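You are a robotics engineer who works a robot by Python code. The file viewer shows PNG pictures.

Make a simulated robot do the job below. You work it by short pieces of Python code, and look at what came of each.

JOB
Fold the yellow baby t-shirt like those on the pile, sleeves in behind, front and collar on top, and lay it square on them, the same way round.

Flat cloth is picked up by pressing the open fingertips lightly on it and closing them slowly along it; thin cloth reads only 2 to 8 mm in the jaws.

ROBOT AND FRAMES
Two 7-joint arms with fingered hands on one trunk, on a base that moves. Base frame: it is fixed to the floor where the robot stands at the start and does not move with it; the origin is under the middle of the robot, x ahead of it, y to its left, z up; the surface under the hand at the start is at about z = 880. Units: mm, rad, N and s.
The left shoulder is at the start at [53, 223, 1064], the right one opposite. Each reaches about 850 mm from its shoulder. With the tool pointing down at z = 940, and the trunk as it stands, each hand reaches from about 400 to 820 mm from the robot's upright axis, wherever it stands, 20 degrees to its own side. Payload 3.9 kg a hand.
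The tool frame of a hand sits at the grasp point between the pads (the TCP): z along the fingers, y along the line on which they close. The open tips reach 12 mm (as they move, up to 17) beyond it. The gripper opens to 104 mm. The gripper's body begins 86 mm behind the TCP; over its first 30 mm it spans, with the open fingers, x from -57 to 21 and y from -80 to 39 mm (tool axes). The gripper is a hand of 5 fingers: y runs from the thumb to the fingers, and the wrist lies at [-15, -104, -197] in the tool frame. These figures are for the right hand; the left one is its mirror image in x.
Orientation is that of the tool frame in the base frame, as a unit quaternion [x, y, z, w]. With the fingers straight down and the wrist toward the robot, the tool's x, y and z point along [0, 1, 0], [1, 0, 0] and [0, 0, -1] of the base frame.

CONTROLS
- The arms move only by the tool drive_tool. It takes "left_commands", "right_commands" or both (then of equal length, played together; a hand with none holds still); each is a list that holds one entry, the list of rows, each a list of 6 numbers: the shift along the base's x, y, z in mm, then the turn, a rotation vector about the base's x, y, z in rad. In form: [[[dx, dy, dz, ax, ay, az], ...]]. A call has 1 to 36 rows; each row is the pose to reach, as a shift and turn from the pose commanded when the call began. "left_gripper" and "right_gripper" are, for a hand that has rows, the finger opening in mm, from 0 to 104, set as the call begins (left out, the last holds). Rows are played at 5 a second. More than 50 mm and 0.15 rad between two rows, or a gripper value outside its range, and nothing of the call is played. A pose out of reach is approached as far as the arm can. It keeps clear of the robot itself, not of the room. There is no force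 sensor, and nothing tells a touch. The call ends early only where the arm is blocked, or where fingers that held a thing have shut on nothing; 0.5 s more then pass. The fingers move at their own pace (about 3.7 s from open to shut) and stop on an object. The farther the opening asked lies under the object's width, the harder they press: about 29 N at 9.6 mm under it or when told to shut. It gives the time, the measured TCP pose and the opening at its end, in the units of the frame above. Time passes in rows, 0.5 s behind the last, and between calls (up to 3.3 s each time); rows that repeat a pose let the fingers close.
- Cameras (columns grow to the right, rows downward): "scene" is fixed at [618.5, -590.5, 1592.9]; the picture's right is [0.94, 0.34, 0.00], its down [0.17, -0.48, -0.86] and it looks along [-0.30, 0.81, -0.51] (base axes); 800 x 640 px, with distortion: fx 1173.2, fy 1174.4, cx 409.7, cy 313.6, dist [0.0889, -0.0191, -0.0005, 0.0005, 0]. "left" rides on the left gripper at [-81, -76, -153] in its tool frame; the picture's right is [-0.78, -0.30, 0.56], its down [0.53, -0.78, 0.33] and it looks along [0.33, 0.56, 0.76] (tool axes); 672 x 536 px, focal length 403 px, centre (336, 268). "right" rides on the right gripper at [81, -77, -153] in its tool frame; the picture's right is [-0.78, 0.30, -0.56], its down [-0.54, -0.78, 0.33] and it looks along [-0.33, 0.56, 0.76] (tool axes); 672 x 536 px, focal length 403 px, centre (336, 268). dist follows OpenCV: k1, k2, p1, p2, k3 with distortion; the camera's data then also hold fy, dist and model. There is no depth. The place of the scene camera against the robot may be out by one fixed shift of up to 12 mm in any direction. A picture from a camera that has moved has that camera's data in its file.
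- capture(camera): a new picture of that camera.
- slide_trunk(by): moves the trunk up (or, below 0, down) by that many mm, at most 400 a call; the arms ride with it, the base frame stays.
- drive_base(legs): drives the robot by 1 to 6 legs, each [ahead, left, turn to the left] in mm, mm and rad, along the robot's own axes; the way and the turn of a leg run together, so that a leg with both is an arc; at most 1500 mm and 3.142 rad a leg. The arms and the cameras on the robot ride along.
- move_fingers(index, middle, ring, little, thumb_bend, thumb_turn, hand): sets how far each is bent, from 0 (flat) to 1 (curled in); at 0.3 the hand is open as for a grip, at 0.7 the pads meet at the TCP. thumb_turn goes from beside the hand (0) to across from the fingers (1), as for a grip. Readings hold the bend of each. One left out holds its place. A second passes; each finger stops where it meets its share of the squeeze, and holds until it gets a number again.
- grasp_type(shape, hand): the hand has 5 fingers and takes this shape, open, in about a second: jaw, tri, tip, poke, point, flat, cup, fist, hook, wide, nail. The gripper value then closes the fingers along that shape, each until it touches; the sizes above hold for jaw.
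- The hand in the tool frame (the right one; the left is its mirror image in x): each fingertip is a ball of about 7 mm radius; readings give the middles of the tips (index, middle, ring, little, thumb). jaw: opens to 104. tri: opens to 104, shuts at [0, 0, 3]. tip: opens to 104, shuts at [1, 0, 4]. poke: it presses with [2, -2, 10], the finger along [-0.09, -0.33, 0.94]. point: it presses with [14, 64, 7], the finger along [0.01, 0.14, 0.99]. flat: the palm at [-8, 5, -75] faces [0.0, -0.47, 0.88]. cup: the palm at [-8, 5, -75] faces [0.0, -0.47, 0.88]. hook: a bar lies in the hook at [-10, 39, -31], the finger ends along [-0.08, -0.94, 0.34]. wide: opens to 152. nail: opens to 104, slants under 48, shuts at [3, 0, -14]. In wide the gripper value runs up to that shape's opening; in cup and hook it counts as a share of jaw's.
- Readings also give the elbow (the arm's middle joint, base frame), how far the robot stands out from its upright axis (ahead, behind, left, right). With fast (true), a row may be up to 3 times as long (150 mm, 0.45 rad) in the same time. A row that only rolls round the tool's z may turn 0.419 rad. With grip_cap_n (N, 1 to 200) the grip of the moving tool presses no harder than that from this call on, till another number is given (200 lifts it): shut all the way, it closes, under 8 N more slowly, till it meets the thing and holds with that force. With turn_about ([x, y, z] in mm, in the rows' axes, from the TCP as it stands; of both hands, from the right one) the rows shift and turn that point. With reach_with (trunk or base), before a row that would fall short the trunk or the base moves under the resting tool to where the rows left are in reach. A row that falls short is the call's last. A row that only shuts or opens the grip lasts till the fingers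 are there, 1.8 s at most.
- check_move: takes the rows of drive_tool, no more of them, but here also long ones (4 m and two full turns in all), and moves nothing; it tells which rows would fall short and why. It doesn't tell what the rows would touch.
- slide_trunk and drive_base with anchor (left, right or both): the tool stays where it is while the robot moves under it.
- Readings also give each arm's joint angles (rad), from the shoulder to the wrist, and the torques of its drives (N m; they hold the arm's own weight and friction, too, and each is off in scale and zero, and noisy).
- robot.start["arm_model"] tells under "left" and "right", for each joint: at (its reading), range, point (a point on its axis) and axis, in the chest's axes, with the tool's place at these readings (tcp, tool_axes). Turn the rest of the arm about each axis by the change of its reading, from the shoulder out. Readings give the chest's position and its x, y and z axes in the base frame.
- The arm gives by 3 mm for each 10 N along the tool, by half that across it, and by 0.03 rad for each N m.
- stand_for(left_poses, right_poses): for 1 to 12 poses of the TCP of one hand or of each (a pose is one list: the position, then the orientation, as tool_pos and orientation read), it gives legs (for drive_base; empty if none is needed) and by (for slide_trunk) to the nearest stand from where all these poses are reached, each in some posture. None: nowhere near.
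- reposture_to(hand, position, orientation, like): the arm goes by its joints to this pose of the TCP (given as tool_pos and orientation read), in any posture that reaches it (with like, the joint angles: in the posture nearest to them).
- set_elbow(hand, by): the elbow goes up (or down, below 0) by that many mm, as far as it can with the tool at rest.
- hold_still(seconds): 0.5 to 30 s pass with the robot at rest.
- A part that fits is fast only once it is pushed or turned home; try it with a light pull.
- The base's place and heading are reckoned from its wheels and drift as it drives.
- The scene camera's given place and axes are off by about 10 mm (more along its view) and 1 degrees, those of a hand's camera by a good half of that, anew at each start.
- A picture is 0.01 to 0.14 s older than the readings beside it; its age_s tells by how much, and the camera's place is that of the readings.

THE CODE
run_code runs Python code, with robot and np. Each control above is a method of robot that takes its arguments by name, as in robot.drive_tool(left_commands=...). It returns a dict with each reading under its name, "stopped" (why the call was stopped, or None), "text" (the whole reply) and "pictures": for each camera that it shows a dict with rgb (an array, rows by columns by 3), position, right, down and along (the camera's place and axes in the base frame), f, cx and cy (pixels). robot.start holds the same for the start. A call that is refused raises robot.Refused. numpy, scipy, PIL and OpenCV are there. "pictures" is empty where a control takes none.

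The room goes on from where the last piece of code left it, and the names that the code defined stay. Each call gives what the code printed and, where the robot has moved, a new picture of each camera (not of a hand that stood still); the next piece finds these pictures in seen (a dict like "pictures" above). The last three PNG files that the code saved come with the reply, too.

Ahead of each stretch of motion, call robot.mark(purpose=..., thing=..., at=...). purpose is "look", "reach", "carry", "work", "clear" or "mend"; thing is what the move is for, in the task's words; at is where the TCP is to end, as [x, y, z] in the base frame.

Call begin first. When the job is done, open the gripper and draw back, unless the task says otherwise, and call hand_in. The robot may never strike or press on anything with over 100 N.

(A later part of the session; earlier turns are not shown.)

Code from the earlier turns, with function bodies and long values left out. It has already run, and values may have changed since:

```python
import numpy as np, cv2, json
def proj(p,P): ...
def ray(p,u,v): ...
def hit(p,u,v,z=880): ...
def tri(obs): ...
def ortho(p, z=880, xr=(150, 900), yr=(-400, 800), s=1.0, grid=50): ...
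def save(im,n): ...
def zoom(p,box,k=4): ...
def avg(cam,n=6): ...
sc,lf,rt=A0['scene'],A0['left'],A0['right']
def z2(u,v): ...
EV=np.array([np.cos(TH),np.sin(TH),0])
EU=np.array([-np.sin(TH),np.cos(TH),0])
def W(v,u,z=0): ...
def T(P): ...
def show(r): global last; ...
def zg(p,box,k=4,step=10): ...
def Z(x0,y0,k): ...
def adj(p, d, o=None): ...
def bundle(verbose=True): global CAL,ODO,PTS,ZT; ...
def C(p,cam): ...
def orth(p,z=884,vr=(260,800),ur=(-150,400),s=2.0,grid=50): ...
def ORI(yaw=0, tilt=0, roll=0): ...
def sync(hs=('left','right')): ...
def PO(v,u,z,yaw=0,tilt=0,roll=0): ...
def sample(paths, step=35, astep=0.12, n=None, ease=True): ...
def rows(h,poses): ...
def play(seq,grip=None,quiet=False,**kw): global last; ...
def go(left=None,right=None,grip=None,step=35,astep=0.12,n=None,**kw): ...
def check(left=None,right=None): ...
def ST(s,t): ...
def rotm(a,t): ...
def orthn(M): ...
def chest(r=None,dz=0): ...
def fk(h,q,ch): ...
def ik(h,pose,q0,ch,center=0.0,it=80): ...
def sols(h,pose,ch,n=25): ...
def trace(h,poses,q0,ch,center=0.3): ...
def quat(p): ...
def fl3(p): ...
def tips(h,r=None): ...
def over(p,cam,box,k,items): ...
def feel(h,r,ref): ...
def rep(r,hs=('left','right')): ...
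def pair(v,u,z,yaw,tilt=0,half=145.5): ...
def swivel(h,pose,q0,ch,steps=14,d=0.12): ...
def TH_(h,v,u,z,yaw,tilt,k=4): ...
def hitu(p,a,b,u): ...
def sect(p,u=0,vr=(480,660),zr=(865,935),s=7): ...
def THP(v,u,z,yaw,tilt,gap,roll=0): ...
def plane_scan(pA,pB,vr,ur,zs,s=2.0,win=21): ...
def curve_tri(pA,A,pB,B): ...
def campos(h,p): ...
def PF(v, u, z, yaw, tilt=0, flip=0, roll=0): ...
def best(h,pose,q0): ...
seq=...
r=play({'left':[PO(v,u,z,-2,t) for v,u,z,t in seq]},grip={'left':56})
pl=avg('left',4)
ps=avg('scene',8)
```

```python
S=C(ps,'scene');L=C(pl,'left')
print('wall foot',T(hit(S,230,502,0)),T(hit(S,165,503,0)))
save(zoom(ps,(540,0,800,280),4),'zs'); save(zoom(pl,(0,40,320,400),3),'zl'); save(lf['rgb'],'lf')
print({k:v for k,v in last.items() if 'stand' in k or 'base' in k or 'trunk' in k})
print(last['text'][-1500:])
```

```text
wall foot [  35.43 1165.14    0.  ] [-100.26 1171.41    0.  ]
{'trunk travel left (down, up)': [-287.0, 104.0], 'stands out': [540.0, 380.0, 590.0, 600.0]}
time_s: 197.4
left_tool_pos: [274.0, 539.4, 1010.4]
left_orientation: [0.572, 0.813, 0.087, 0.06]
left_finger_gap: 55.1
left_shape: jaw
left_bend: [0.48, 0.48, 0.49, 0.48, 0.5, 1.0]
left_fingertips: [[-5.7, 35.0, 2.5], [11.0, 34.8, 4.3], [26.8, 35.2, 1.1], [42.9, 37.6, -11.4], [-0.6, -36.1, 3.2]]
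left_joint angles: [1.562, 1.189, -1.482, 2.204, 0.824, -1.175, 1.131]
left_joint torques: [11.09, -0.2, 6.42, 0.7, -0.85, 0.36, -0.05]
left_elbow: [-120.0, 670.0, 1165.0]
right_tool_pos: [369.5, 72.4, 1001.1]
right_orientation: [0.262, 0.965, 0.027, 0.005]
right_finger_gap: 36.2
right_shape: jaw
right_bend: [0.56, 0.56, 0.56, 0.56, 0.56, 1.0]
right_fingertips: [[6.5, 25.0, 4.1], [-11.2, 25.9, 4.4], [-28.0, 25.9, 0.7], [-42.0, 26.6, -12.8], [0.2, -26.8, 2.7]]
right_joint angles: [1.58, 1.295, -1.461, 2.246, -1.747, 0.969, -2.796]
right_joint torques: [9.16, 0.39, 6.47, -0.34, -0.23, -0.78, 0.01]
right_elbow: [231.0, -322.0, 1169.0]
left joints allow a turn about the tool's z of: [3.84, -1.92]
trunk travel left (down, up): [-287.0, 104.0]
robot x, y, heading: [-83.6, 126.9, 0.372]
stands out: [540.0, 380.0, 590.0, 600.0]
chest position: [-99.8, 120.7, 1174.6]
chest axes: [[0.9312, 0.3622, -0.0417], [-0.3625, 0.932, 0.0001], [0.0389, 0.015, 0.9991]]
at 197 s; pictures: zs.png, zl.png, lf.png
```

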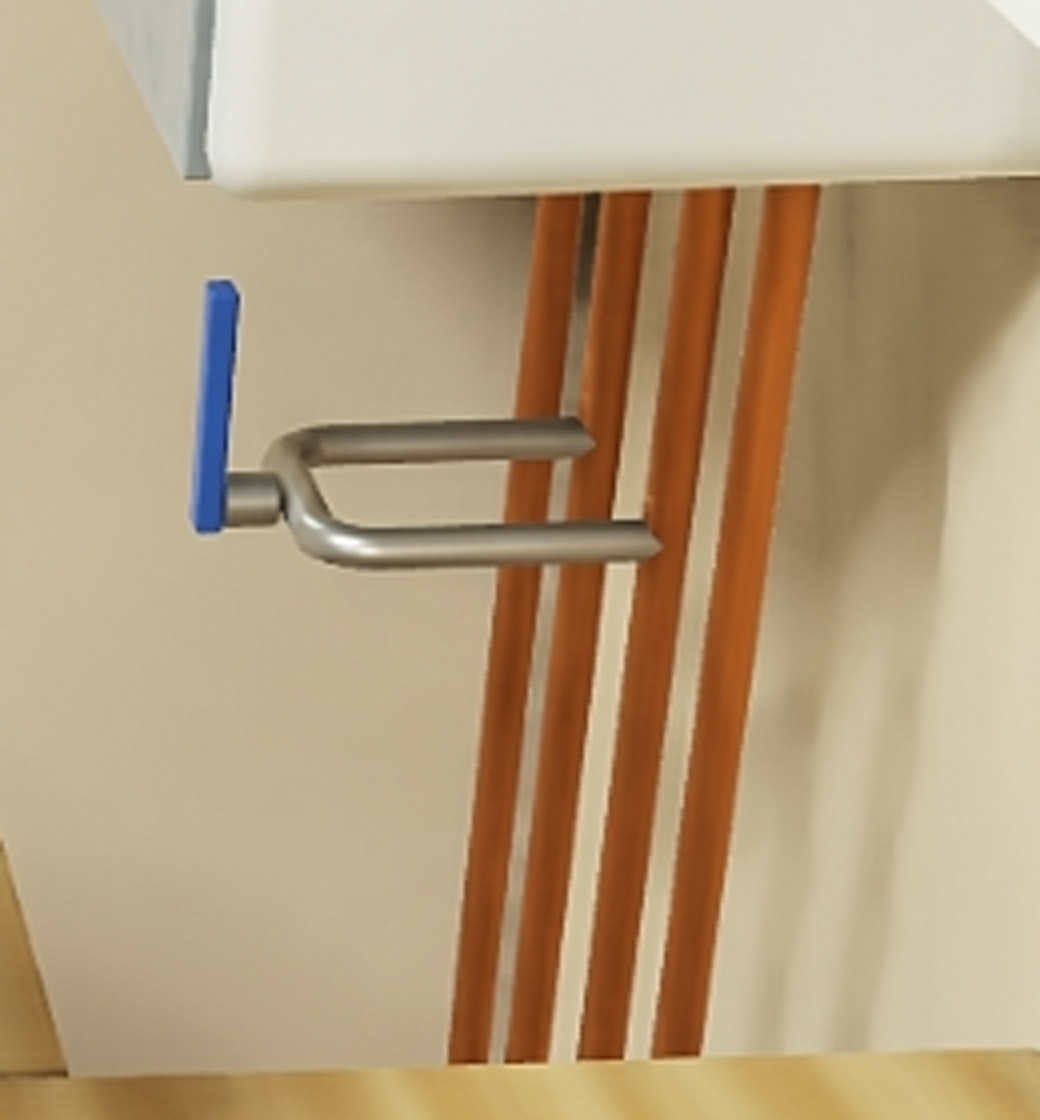

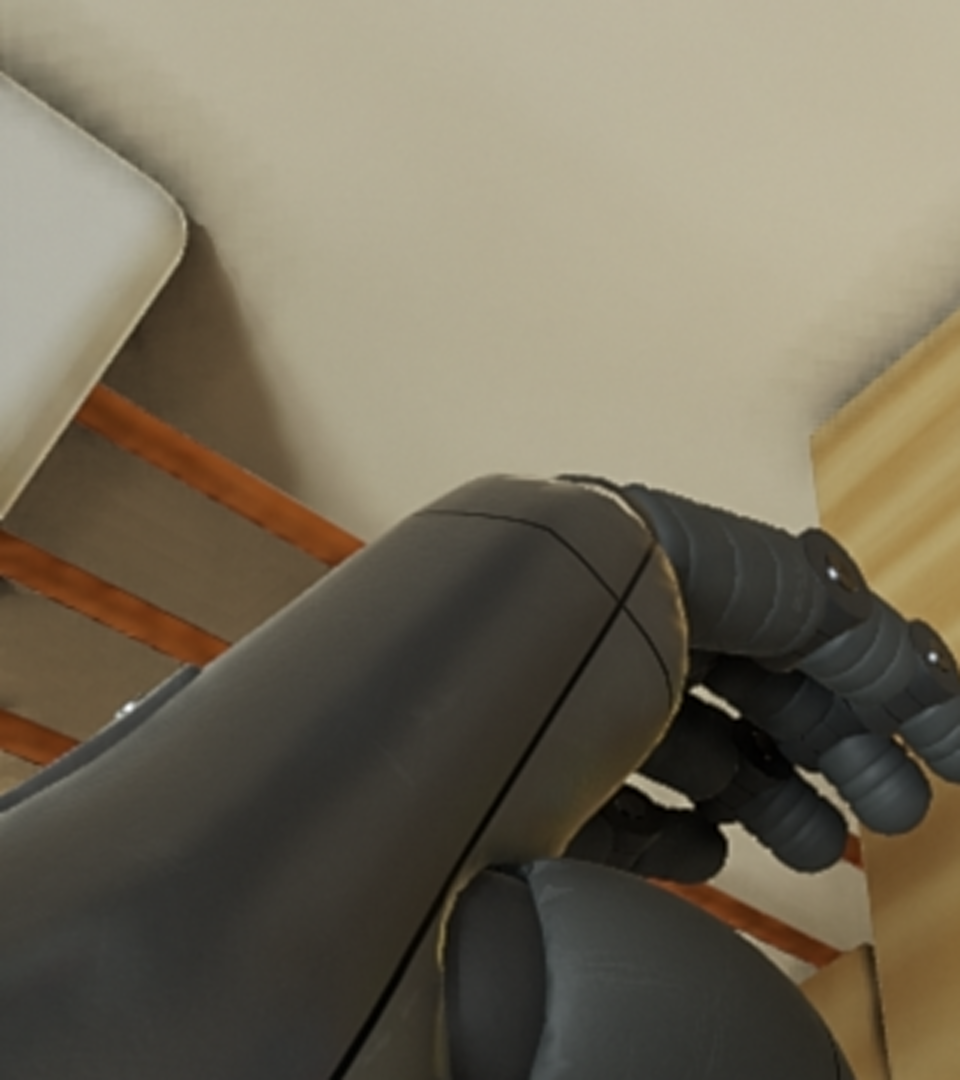

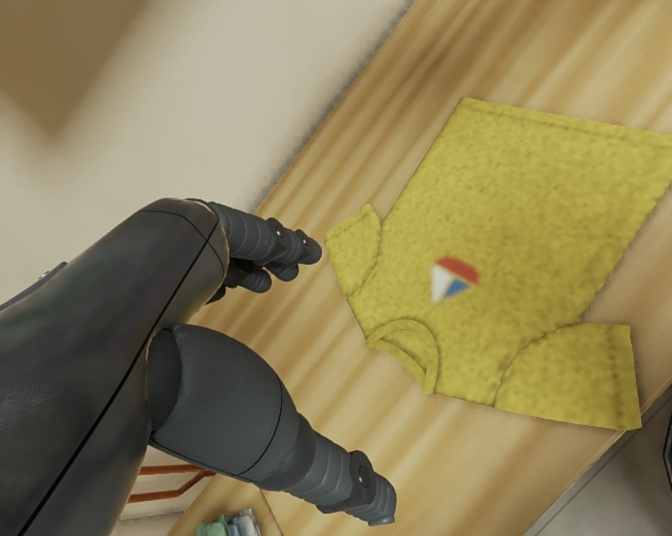

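```python
def hitv(p,a,b,v):
    d=ray(p,a,b);t=(v-p['position']@EV)/(d@EV);return T(p['position']+t*d)
c=hitv(L,60,116,878);print('boiler back corner',c)
zs=Z(540,0,4)
print('boiler front corner',hitu(S,*zs(200,190),c[1]))
for nm,p in [('pipe1',(45,185)),('pipe2',(30,236)),('pipe3',(10,285))]: print(nm,hitv(L,*p,855))
for nm,p in [('pipe near',(740,560)),('pipe b',(660,545)),('pipe c',(595,440))]: print(nm,hitv(S,*zs(*p),855))
ub=(hitv(S,*zs(660,545),855)[1]+hitv(S,*zs(595,440),855)[1])/2
print('lever',hitu(S,*zs(205,525),ub),hitu(S,*zs(220,285),ub))
```

```text
boiler back corner [ 878.    622.56 1129.46]
boiler front corner [ 627.18  622.56 1133.01]
pipe1 [ 855.    704.19 1097.35]
pipe2 [ 855.    791.94 1071.58]
pipe3 [ 855.    896.25 1047.67]
pipe near [855.   764.78 946.05]
pipe b [855.   859.   913.78]
pipe c [855.   958.99 917.15]
lever [694.16 909.   908.1 ] [ 693.34  909.   1002.75]
at 197 s; pictures: none, as the robot has not moved
```

```python
psB=ps; plB=pl
robot.mark(purpose='reach',thing="the folded yellow t-shirt's two fold corners",at=fl3(W(370,150,1000)))
r=robot.drive_base(legs=[[0,220,0]],anchor='left'); show(r); sync(); print(r['robot x, y, heading'], T(r['chest position']))
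pl=avg('left',4); pr=avg('right',4); ps=avg('scene',6)
save(orth(C(pl,'left'),905,(390,680),(220,470),4),'ol')
save(over(ps,'scene',(380,60,640,420),3,[(P,7,(255,0,0)) for h in('left','right') for P in tips(h)]),'ov')
```

```text
t 202.2 stopped None
left vuz [ 455.74  398.21 1010.4 ] gap 55.1 q [0.572, 0.814, 0.087, 0.06] elbow [ 296.39  720.47 1162.  ] j [1.571, 0.475, -1.506, 2.056, 0.702, -1.597, 1.515]
right vuz [ 372.97  148.85 1000.8 ] gap 36.2 q [0.263, 0.964, 0.027, 0.005] elbow [  97.6  -165.84 1171.  ] j [1.574, 1.295, -1.464, 2.246, -1.754, 0.963, -2.794]
[-161.4, 332.0, 0.372] [ -45.55  367.49 1176.8 ]
at 202 s; pictures: scene, right, ol.png, ov.png
```

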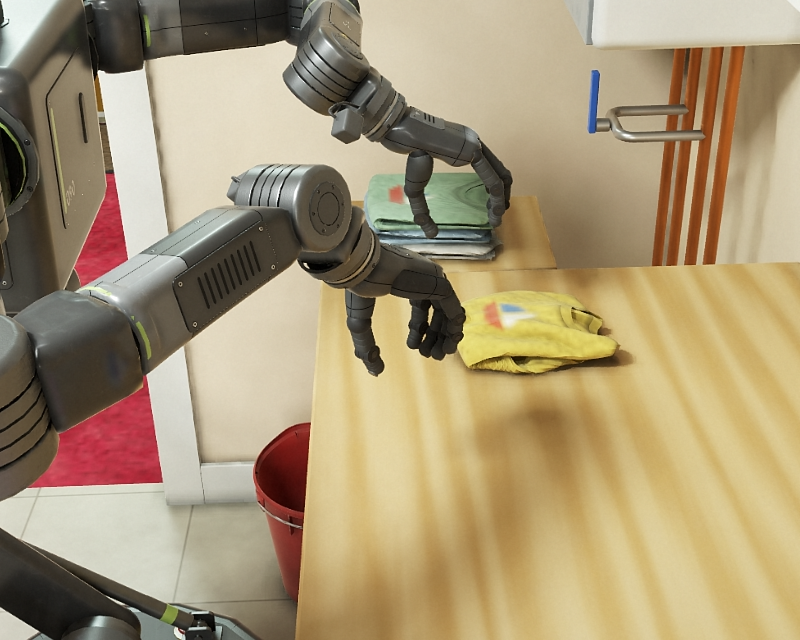

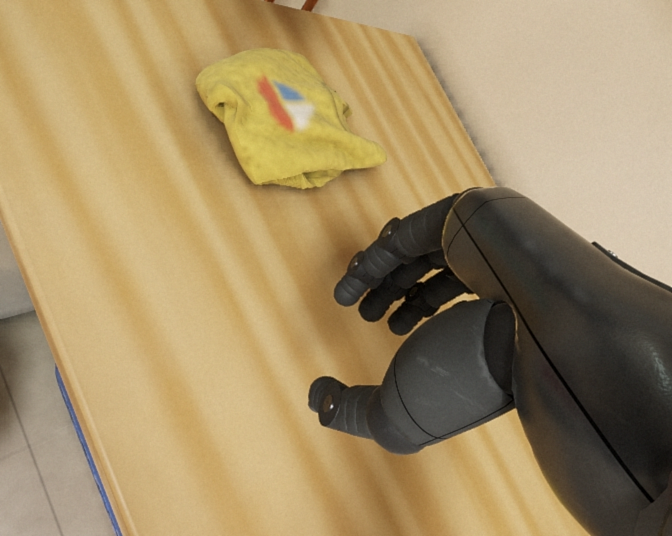

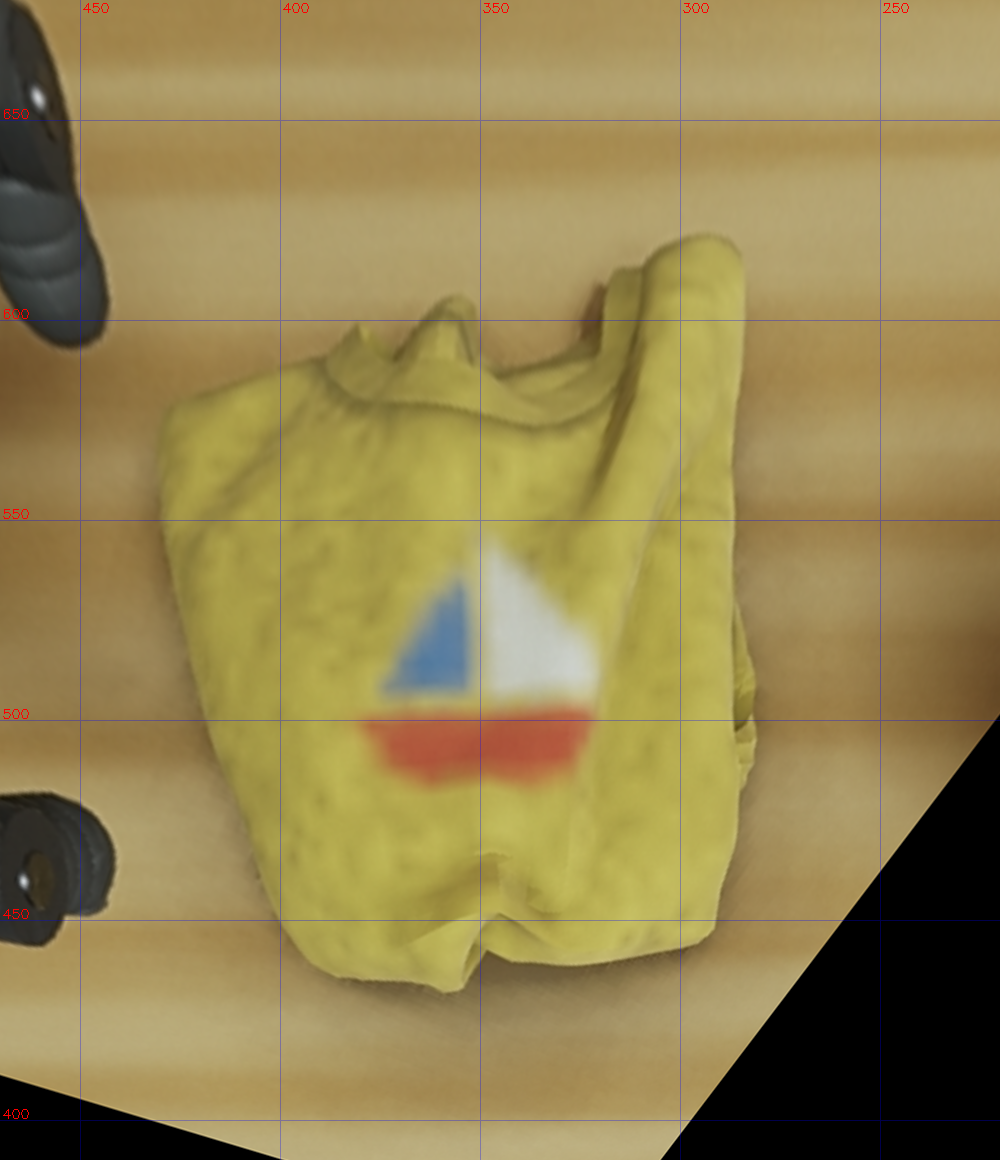

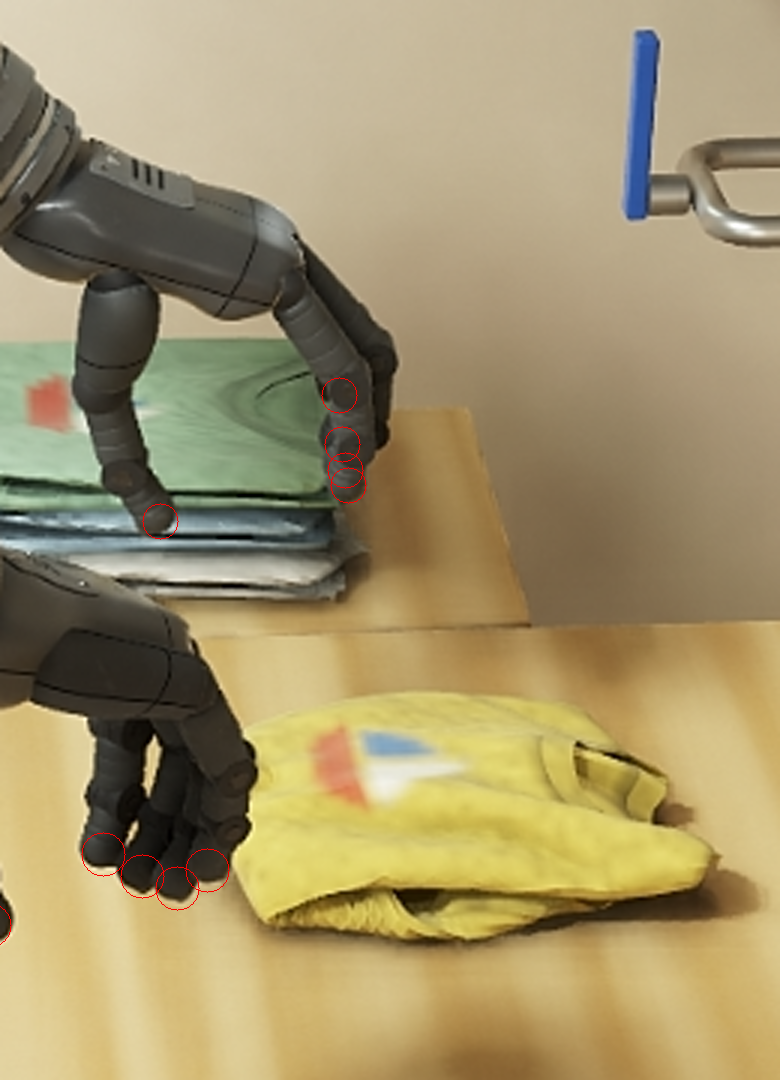

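```python
_C0=C
DS=1.0*EV-2.8*EU
def C(p,cam):
    q=_C0(p,cam)
    if cam=='scene': q=dict(q); q['position']=q['position']+DS
    return q
pl=avg('left',8); pr=avg('right',8)
L=C(pl,'left');Rr=C(pr,'right');S=C(ps,'scene')
save(zoom(pr,(180,30,400,210),5),'zr'); save(zoom(pl,(340,160,620,450),4),'zl')
vr=(420,630);ur=(270,440)
H,Q=plane_scan(L,Rr,vr,ur,np.arange(880,950,1.0),win=27)
print('u   ',list(range(430,275,-10)))
for v in range(620,425,-10):
    print(v,' '.join(('%d'%H[int((vr[1]-v)*2),int((ur[1]-u)*2)] if Q[int((vr[1]-v)*2),int((ur[1]-u)*2)]>0.7 else ' . ') for u in range(430,275,-10)))
```

```text
u    [430, 420, 410, 400, 390, 380, 370, 360, 350, 340, 330, 320, 310, 300, 290, 280]
620 887 887  .   .   .   .   .   .  896  .   .   .  906  .   .   . 
610  .   .   .   .  893  .   .   .   .   .   .   .   .   .   .   . 
600 893 893 892  .   .   .   .   .   .   .   .   .  942  .  941  . 
590 893 893 894  .   .   .   .   .   .  948  .  946 947  .  899 899
580  .  896 897  .   .   .   .   .  912 949 949 949  .   .  898 897
570 897 899  .   .   .   .   .   .  916 912 910  .  918 917 898 898
560  .   .   .   .   .   .   .  918 919 914  .   .  920  .  899 899
550  .   .   .   .   .  912  .  919 919 916  .   .   .   .  899 899
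540  .   .  908 909 911 913  .  920 919 917  .  921 919  .   .   . 
530  .   .  910  .  913  .   .  921 919 918 921 922 917  .   .   . 
520 904  .  912 914 915  .  920 921 920 919 922 924 918 911  .   . 
510  .   .   .  915  .  919 921 921 920 920 923 918 911 912 904  . 
500  .  903  .   .  919 920 921 922 921 921 923 920  .  913  .  888
490  .  902  .   .  918 920 921 922 922 922 923 916 912 912  .  888
480  .   .  903  .   .  919 919 921 922 922 920  .  913 912 903  . 
470  .   .   .   .   .  919 921 921 922 922 919 913 913  .  892 892
460 882  .  894  .   .  919 921 922 922 921 917 914 912 889 890 890
450 883 945 889 889 890  .   .   .  926  .  915 897 890 888 888 889
440  .   .  887 889 891 892  .   .   .  902 902 897 890 888 887  . 
430 882 883 882 885 890 891 893 901 900  .  902 881 882 889  .   .
at 202 s; pictures: zr.png, zl.png
```

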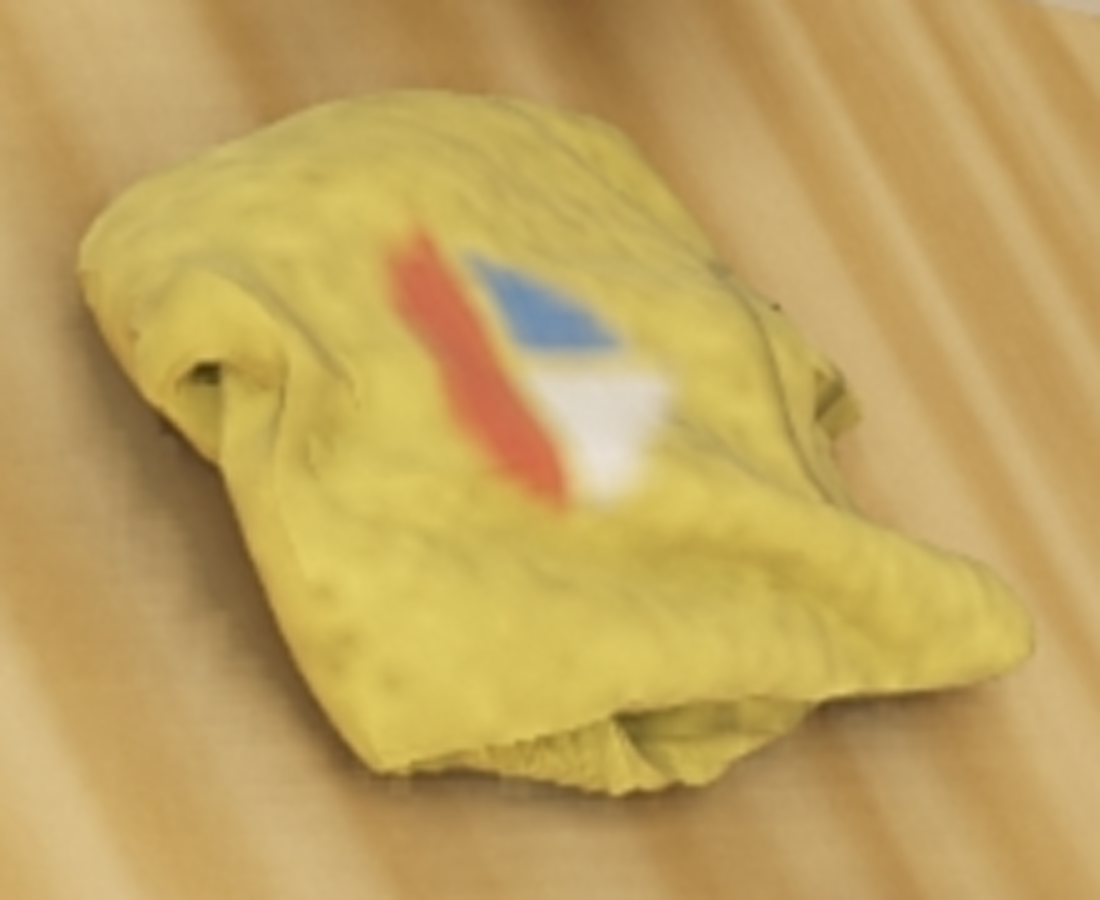

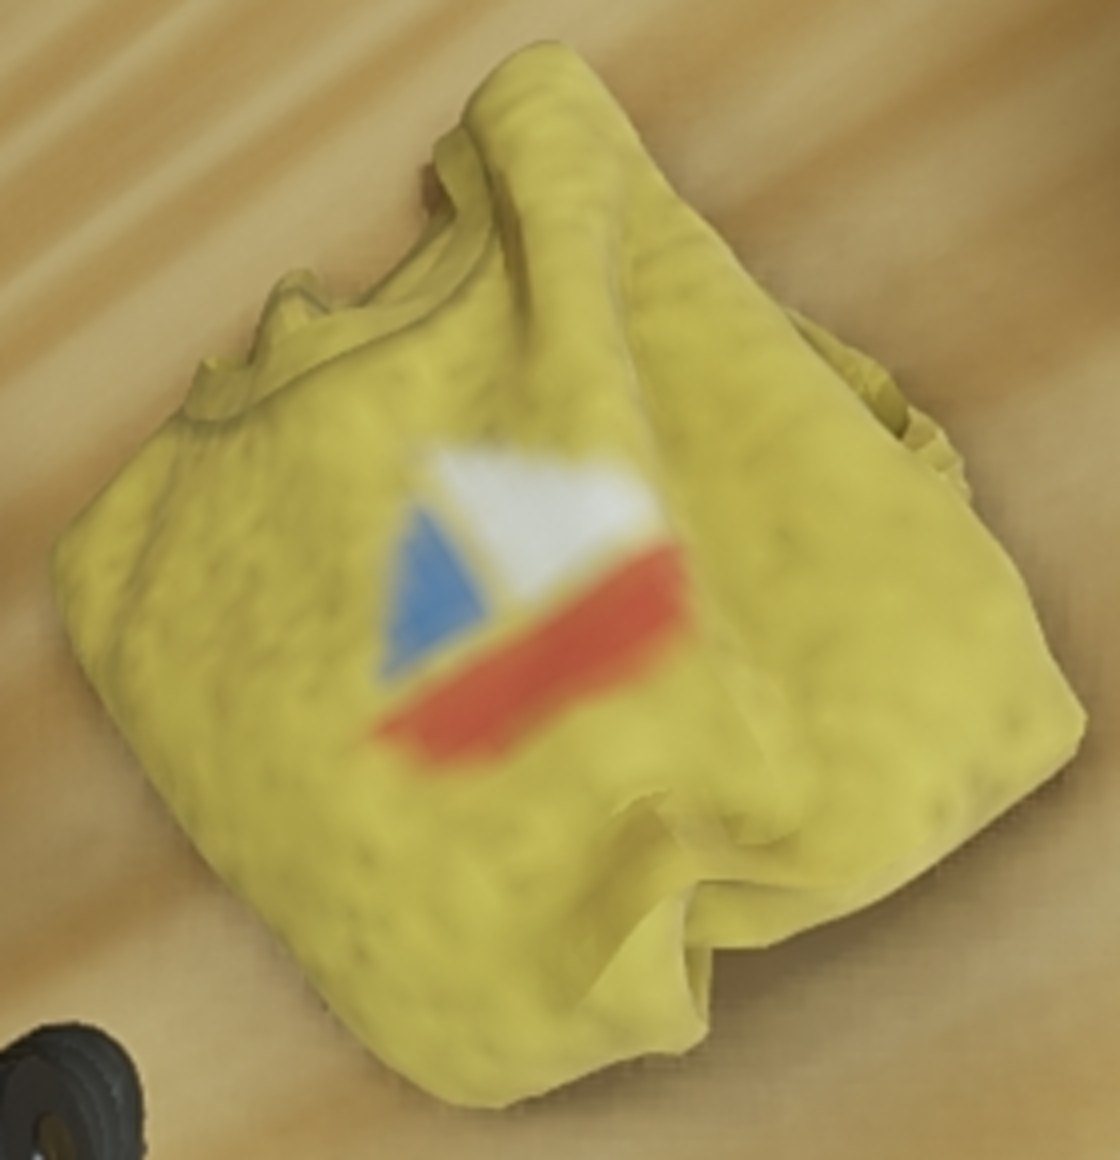

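```python
zr_=Z(180,30,5); zl_=Z(340,160,4); zs=Z(420,260,5); SB=C(psB,'scene')
for nm,o in [('right corner',[(Rr,*zr_(375,768)),(L,*zl_(1086,722)),(SB,*zs(245,535))]),('left corner',[(Rr,*zr_(82,262)),(L,*zl_(465,1104))]),('crimp tip',[(Rr,*zr_(160,410)),(L,*zl_(690,1050))]),('right shoulder',[(Rr,*zr_(1032,635)),(L,*zl_(555,42)),(SB,*zs(988,425))]),('left shoulder',[(Rr,*zr_(600,120)),(L,*zl_(55,560)),(SB,*zs(750,175))])]:
    X,e=tri(o);print(nm,T(X),e)
print('left side', [o[0] for o in curve_tri(L,[zl_(*p) for p in [(420,1085),(350,1020),(260,915)]],Rr,[zr_(*p) for p in [(82,262),(105,205),(180,165),(280,115),(400,90)]])])
print('fold right', [o[0] for o in curve_tri(L,[zl_(*p) for p in [(1040,785),(950,850),(860,905),(770,945)]],Rr,[zr_(*p) for p in [(375,768),(310,680),(260,570),(220,470)]])])
print('fold left', [o[0] for o in curve_tri(L,[zl_(*p) for p in [(520,1098),(580,1075),(640,1055)]],Rr,[zr_(*p) for p in [(82,262),(100,325),(135,385),(165,415)]])])
ch=chest(); qL=np.array(last['left_joint angles']); qR=np.array(last['right_joint angles'])
for tl,yw in [(12,42),(20,38),(28,35)]:
    print('tilt',tl,'yaw',yw)
    trace('right',[PO(455,295,930,yw,tl),PO(455,295,897,yw,tl),PO(470,280,1120,yw,tl),PO(525,565,1140,yw,tl),PO(440,565,1040,yw,tl+5),PO(360,565,968,yw,tl+8)],qR,ch,center=0.05)
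    trace('left',[PO(447,390,930,-yw,tl),PO(447,390,897,-yw,tl),PO(470,405,1120,-yw,tl),PO(525,690,1140,-yw,tl),PO(440,690,1040,-yw,tl+5),PO(360,690,968,-yw,tl+8)],qL,ch,center=0.05)
```

```text
right corner [453.62 290.79 888.68] [array([0.8, 0.1]), array([-0.3,  0.7]), array([-0.3,  0.1])]
left corner [446.33 396.19 885.1 ] [array([-0.8, -0.3]), array([ 0.1, -1.2])]
crimp tip [437.19 357.89 896.33] [array([-3.4, -1.1]), array([ 0.1, -5. ])]
right shoulder [612.61 287.39 910.31] [array([1.3, 0. ]), array([-2.4, -0.2]), array([-1.6,  1.7])]
left shoulder [587.28 435.03 891.13] [array([0.8, 0.1]), array([-0.6,  0.5]), array([-0.4,  0.4])]
left side [array([454.3, 404.8, 877.5]), array([462. , 406.3, 894.2]), array([481.7, 412. , 902. ])]
fold right [array([447.7, 300.5, 892. ]), array([443.8, 315.1, 895.8]), array([440.3, 328.7, 901.8]), array([441.2, 341.8, 900.8])]
fold left [array([439.4, 385.2, 895. ]), array([439.8, 376.2, 891.8]), array([437.1, 366. , 896.2])]
tilt 12 yaw 42
   right [455. 295. 930.] [ 1.43  0.81 -1.58  2.   -2.25  0.76 -2.46] err 0.0 elbow [ 227.  -84. 1128.] m 0.52
   right [455. 295. 897.] [ 1.37  0.8  -1.62  1.97 -2.34  0.7  -2.42] err 0.0 elbow [ 226.  -81. 1113.] m 0.52
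   right [ 470.  280. 1120.] [ 1.85  0.81 -1.48  1.9  -1.68  0.97 -2.69] err 0.0 elbow [ 224.  -83. 1229.] m 0.31
   right [ 525.  565. 1140.] [ 1.9  -0.08 -1.53  1.12 -1.76  0.96 -2.55] err 0.0 elbow [ 305.  185. 1264.] m 0.32
   right [ 440.  565. 1040.] [ 1.82  0.03 -1.71  1.64 -2.24  0.9  -1.92] err 0.0 elbow [ 314.  148. 1238.] m 0.43
   right [360. 565. 968.] [ 1.67  0.   -1.8   1.91 -2.63  1.1  -1.59] err 0.0 elbow [ 320.  158. 1189.] m 0.24
   left [447. 390. 930.] [ 1.45  0.71 -1.62  2.01  0.79 -0.82  0.86] err 0.0 elbow [ 257.  784. 1131.] m 0.51
   left [447. 390. 897.] [ 1.35  0.7  -1.61  1.98  0.7  -0.79  0.86] err 0.0 elbow [ 253.  781. 1106.] m 0.54
   left [ 470.  405. 1120.] [ 1.81  0.71 -1.44  1.89  1.37 -1.02  0.57] err 0.0 elbow [ 255.  783. 1228.] m 0.63
   left [ 525.  690. 1140.] [ 1.74  1.12 -1.31  1.44  1.9  -1.15 -0.39] err 0.0 elbow [ 158.  873. 1199.] m 0.85
   left [ 440.  690. 1040.] [ 1.46  1.47 -1.33  1.89  1.95 -0.77 -0.45] err 0.0 elbow [  50.  912. 1171.] m 0.62
   left [360. 690. 968.] [ 1.3   1.73 -1.49  2.13  2.11 -0.45 -0.74] err 0.0 elbow [ -30.  915. 1185.] m 0.38
tilt 20 yaw 38
   right [455. 295. 930.] [ 1.28  0.86 -1.5   2.07 -2.55  0.73 -2.26] err 0.0 elbow [ 209.  -94. 1099.] m 0.31
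   right [455. 295. 897.] [ 1.18  0.84 -1.48  2.04 -2.64  0.7  -2.25] err 0.0 elbow [ 203.  -91. 1077.] m 0.22
   right [ 470.  280. 1120.] [ 1.74  0.87 -1.4   2.02 -1.91  0.92 -2.5 ] err 0.0 elbow [ 215.  -98. 1204.] m 0.49
   right [ 525.  565. 1140.] [ 1.84 -0.02 -1.5   1.29 -2.06  0.94 -2.29] err 0.0 elbow [ 311.  166. 1248.] m 0.38
   right [ 440.  565. 1040.] [ 1.72  0.05 -1.67  1.74 -2.54  1.02 -1.75] err 0.0 elbow [ 319.  142. 1206.] m 0.32
   right [360. 565. 968.] [ 1.65 -0.02 -1.86  1.96 -2.84  1.23 -1.42] err 2.9 elbow [ 320.  165. 1178.] m 0.02
   left [447. 390. 930.] [ 1.38  0.74 -1.63  2.09  0.47 -0.81  1.1 ] err 0.0 elbow [ 246.  794. 1115.] m 0.43
   left [447. 390. 897.] [ 1.28  0.73 -1.61  2.05  0.38 -0.78  1.1 ] err 0.0 elbow [ 240.  791. 1089.] m 0.47
   left [ 470.  405. 1120.] [ 1.8   0.77 -1.48  2.01  1.14 -0.92  0.79] err 0.0 elbow [ 243.  799. 1223.] m 0.5
   left [ 525.  690. 1140.] [ 1.74  1.22 -1.37  1.57  1.93 -0.94 -0.35] err 0.0 elbow [ 129.  888. 1195.] m 0.94
   left [ 440.  690. 1040.] [ 1.48  1.55 -1.44  1.96  2.   -0.55 -0.49] err 0.0 elbow [  24.  915. 1173.] m 0.55
   left [360. 690. 968.] [ 1.5   1.78 -1.77  2.17  2.33 -0.29 -1.  ] err 0.0 elbow [ -51.  913. 1176.] m 0.35
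tilt 28 yaw 35
   right [455. 295. 930.] [ 1.07  0.88 -1.35  2.13 -2.83  0.72 -2.14] err 0.0 elbow [ 186.  -99. 1061.] m 0.03
   right [455. 295. 897.] [ 0.81  0.82 -1.14  2.08 -2.84  0.71 -2.32] err 0.5 elbow [ 162.  -86. 1008.] m 0.02
   right [ 470.  280. 1120.] [ 1.42  0.87 -1.08  2.12 -2.17  0.99 -2.44] err 0.0 elbow [ 214.  -98. 1138.] m 0.39
   right [ 525.  565. 1140.] [ 1.67  0.   -1.35  1.43 -2.42  1.03 -2.17] err 0.0 elbow [ 320.  158. 1196.] m 0.4
   right [ 440.  565. 1040.] [ 1.54  0.06 -1.58  1.81 -2.83  1.16 -1.73] err 0.0 elbow [ 320.  139. 1150.] m 0.03
   right [360. 565. 968.] [ 2.01 -0.27 -2.2   1.98 -2.84  1.27 -0.8 ] err 20.9 elbow [ 285.  242. 1284.] m 0.02
   left [447. 390. 930.] [ 1.3   0.77 -1.64  2.14  0.15 -0.82  1.31] err 0.0 elbow [ 235.  800. 1097.] m 0.38
   left [447. 390. 897.] [ 1.19  0.76 -1.61  2.09  0.06 -0.79  1.31] err 0.0 elbow [ 227.  797. 1070.] m 0.43
   left [ 470.  405. 1120.] [ 1.77  0.81 -1.5   2.12  0.87 -0.88  1.01] err 0.0 elbow [ 235.  810. 1212.] m 0.4
   left [ 525.  690. 1140.] [ 1.77  1.31 -1.48  1.67  1.96 -0.71 -0.35] err 0.0 elbow [ 102.  898. 1192.] m 0.85
   left [ 440.  690. 1040.] [ 1.53  1.61 -1.58  2.02  2.15 -0.33 -0.65] err 0.0 elbow [   5.  916. 1173.] m 0.5
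   left [360. 690. 968.] [ 1.89  1.87 -2.18  2.18  2.56 -0.24 -1.32] err 0.0 elbow [ -75.  907. 1141.] m 0.3
at 202 s; pictures: none, as the robot has not moved
```

```python
robot.mark(purpose='reach',thing="the folded yellow t-shirt's two fold corners",at=fl3(W(461,298,940)))
r=go(left=[PO(450,396,985,-28,13),PO(452,392,942,-42,14)],right=[PO(432,255,985,41,10),PO(460,297,942,42,14)],grip={'left':27,'right':27},step=35,astep=0.12)
print([T(x) for x in tips('left')],[T(x) for x in tips('right')])
pl=avg('left',4); pr=avg('right',4); ps=avg('scene',4)
save(orth(C(pl,'left'),892,(390,560),(250,450),5),'ol'); save(orth(C(pr,'right'),892,(390,560),(250,450),5),'or')
```

```text
t 204.6 stopped None
left vuz [451.48 391.84 942.4 ] gap 25.1 q [0.813, 0.568, 0.071, 0.101] elbow [ 251.89  789.84 1129.  ] j [1.438, 0.721, -1.592, 2.018, 0.761, -0.808, 0.86]
right vuz [459.91 297.   941.9 ] gap 27.0 q [0.226, 0.966, 0.119, 0.029] elbow [ 220.75  -83.54 1116.  ] j [1.36, 0.82, -1.489, 2.0, -2.26, 0.768, -2.492]
left err [-0.52 -0.16  0.4 ] 0.005 rows 7
right err [-0.09 -0.   -0.1 ] 0.003 rows 7
[array([462.26, 374.  , 943.93]), array([473.6 , 386.93, 943.8 ]), array([484.56, 398.46, 948.05]), array([493.47, 410.07, 959.75]), array([436.81, 405.5 , 934.34])] [array([470.89, 315.21, 943.38]), array([483.09, 302.91, 942.91]), array([493.72, 290.03, 947.41]), array([501.81, 278.11, 959.32]), array([445.09, 283.52, 933.79])]
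at 205 s; pictures: scene, right, left, ol.png, or.png
```

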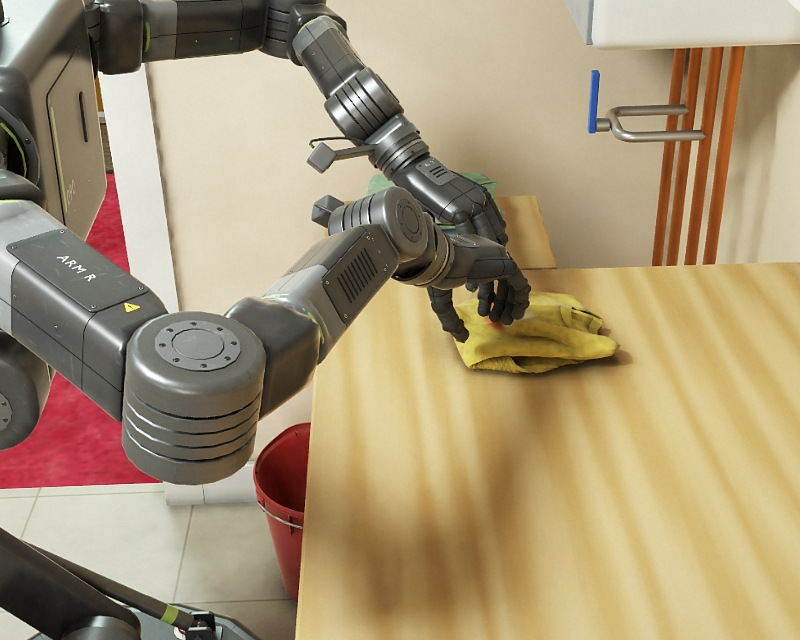

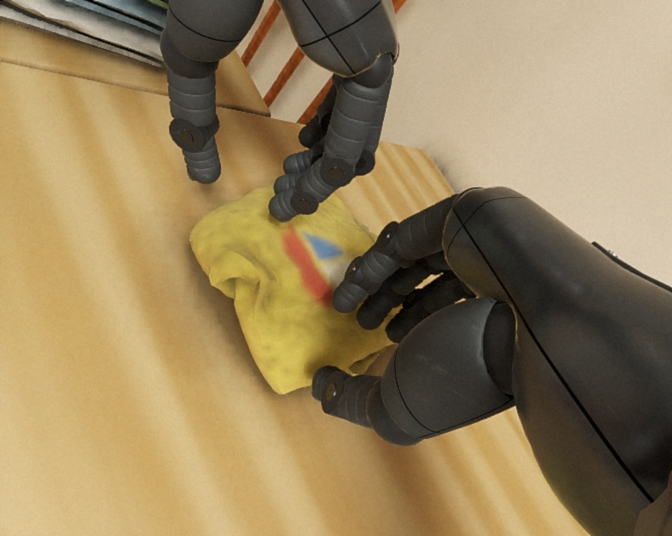

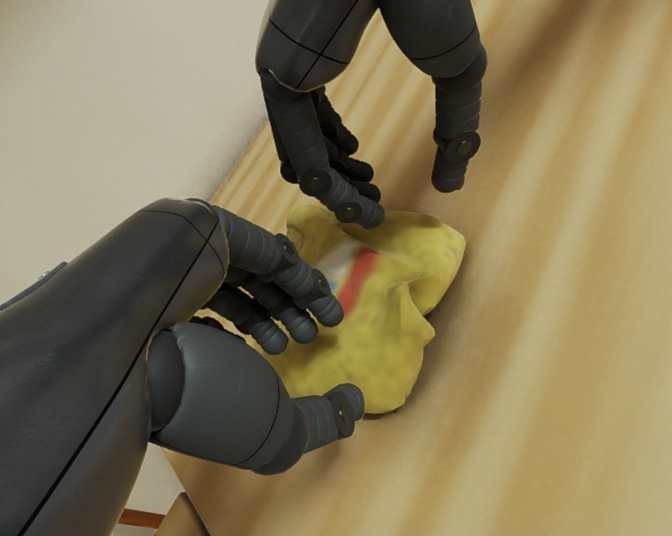

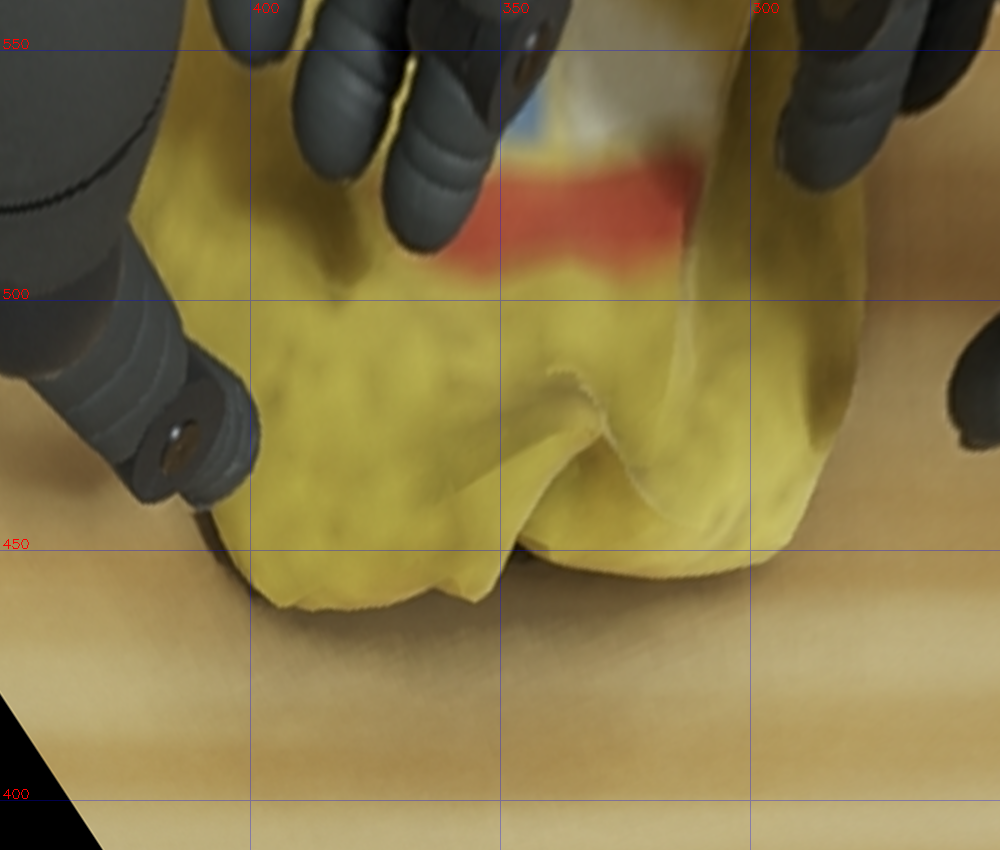

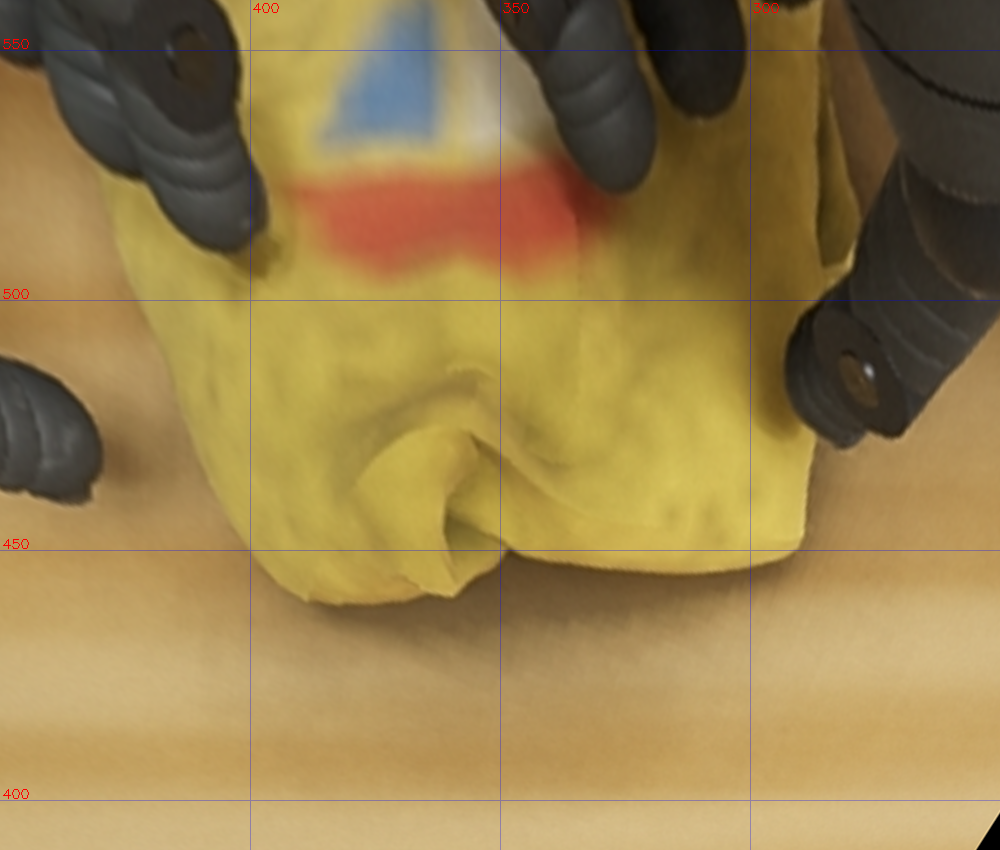

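```python
REF=last
zz=(930,915,903,897)
r=play({'left':[PO(452,392,z,-42,14) for z in zz],'right':[PO(460,297,z+.3,42,14) for z in zz]})
rep(r); print([T(x) for x in tips('left')],[T(x) for x in tips('right')])
```

```text
t 206.7 stopped None
left vuz [450.83 391.56 898.2 ] gap 27.0 q [0.813, 0.568, 0.071, 0.102] elbow [ 248.18  785.93 1101.  ] j [1.333, 0.709, -1.606, 1.977, 0.637, -0.761, 0.885]
right vuz [460.06 296.83 897.7 ] gap 26.7 q [0.226, 0.966, 0.119, 0.029] elbow [ 218.71  -80.58 1097.  ] j [1.286, 0.808, -1.534, 1.958, -2.375, 0.695, -2.454]
left err [-1.17 -0.44  1.2 ] 0.006 rows 4
right err [ 0.06 -0.17  0.4 ] 0.003 rows 4
left z 898.2 cmd 897.0 F [ 2.05 -1.1   1.52] dt [-1.32  0.44 -1.51  0.65  0.3  -0.26 -0.08] gap 27.0 tips [[-5.9, 21.3, 3.8], [10.5, 20.8, 4.3], [0.4, -21.4, 2.9]]
right z 897.7 cmd 897.3 F [0.84 0.08 2.7 ] dt [-1.11 -0.23 -1.5   0.    0.24  0.35 -0.07] gap 26.7 tips [[5.5, 20.5, 4.7], [-11.4, 19.6, 3.6], [-0.1, -21.4, 3.0]]
[array([462.97, 372.77, 899.78]), array([473.64, 385.23, 899.16]), array([483.91, 398.19, 903.85]), array([492.81, 409.82, 915.53]), array([436.17, 405.2 , 890.11])] [array([472.02, 314.98, 898.11]), array([482.46, 301.65, 899.  ]), array([493.87, 289.86, 903.21]), array([501.96, 277.94, 915.12]), array([445.24, 283.36, 889.59])]
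at 207 s; pictures: scene, right, left
```

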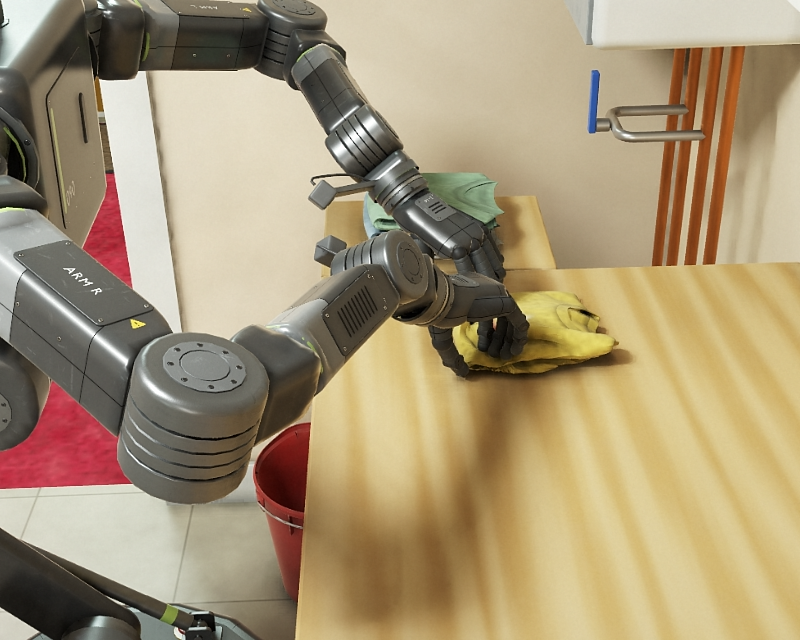

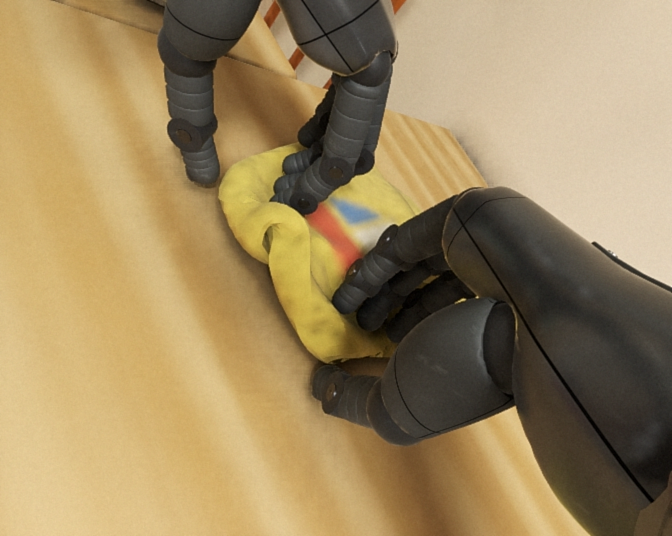

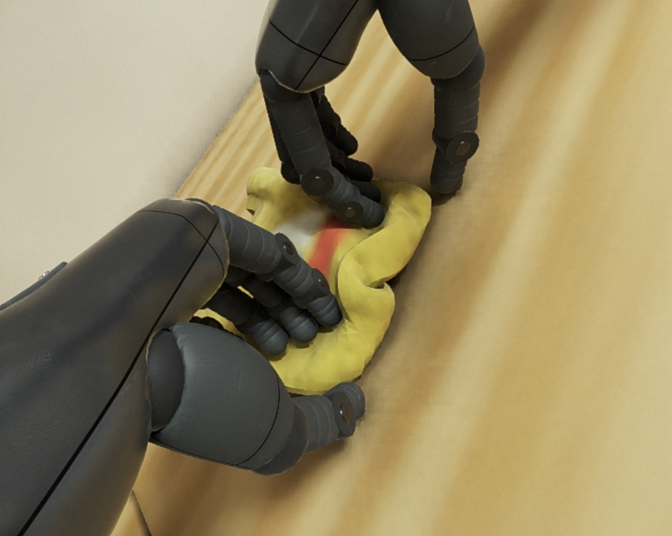

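```python
f=[0.15,0.4,0.7,0.9,1,1,1]
c,s=np.cos(np.radians(42)),np.sin(np.radians(42))
r=play({'left':[PO(452+9*c*t,392-9*s*t,896.6-2.8*t,-42,14) for t in f],'right':[PO(460+9*c*t,297+9*s*t,897-2.8*t,42,14) for t in f]},grip={'left':0,'right':0},grip_cap_n=15)
rep(r); print([T(x) for x in tips('left')],[T(x) for x in tips('right')])
pl=avg('left',3); pr=avg('right',3)
save(zoom(pl,(220,130,500,440),3),'zl'); save(zoom(pr,(170,100,450,410),3),'zr')
```

```text
t 208.8 stopped None
left vuz [456.33 385.92 896.7 ] gap 0.0 q [0.814, 0.568, 0.072, 0.102] elbow [ 253.21  779.63 1099.  ] j [1.333, 0.686, -1.604, 1.948, 0.642, -0.756, 0.876]
right vuz [466.14 302.38 896.5 ] gap 0.0 q [0.226, 0.966, 0.121, 0.029] elbow [ 223.15  -74.81 1095.  ] j [1.288, 0.784, -1.536, 1.929, -2.372, 0.688, -2.461]
left err [-2.36 -0.06  2.9 ] 0.006 rows 7
right err [-0.55 -0.65  2.3 ] 0.005 rows 7
left z 896.7 cmd 893.8 F [-0.39  0.03  4.71] dt [-2.07  0.04 -1.99 -0.56  0.24 -0.52 -0.02] gap 0.0 tips [[-4.6, 3.0, 3.6], [11.5, -0.2, 4.8], [2.3, -2.9, 4.9]]
right z 896.5 cmd 894.2 F [-1.07  0.28  4.98] dt [-1.51 -0.27 -2.06 -0.86  0.04  0.72 -0.11] gap 0.0 tips [[2.4, 5.3, 4.7], [-11.4, 1.5, 3.6], [-1.8, -7.3, 3.5]]
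[array([456.09, 379.96, 893.95]), array([464.75, 393.83, 892.02]), array([475.14, 405.99, 896.79]), array([482.71, 419.19, 909.62]), array([456.68, 388.71, 891.24])] [array([469.22, 308.37, 893.25]), array([475.5 , 295.46, 893.4 ]), array([484.68, 280.99, 896.51]), array([493.45, 270.61, 908.7 ]), array([462.73, 296.88, 891.31])]
at 211 s; pictures: scene, right, left, zl.png, zr.png
```

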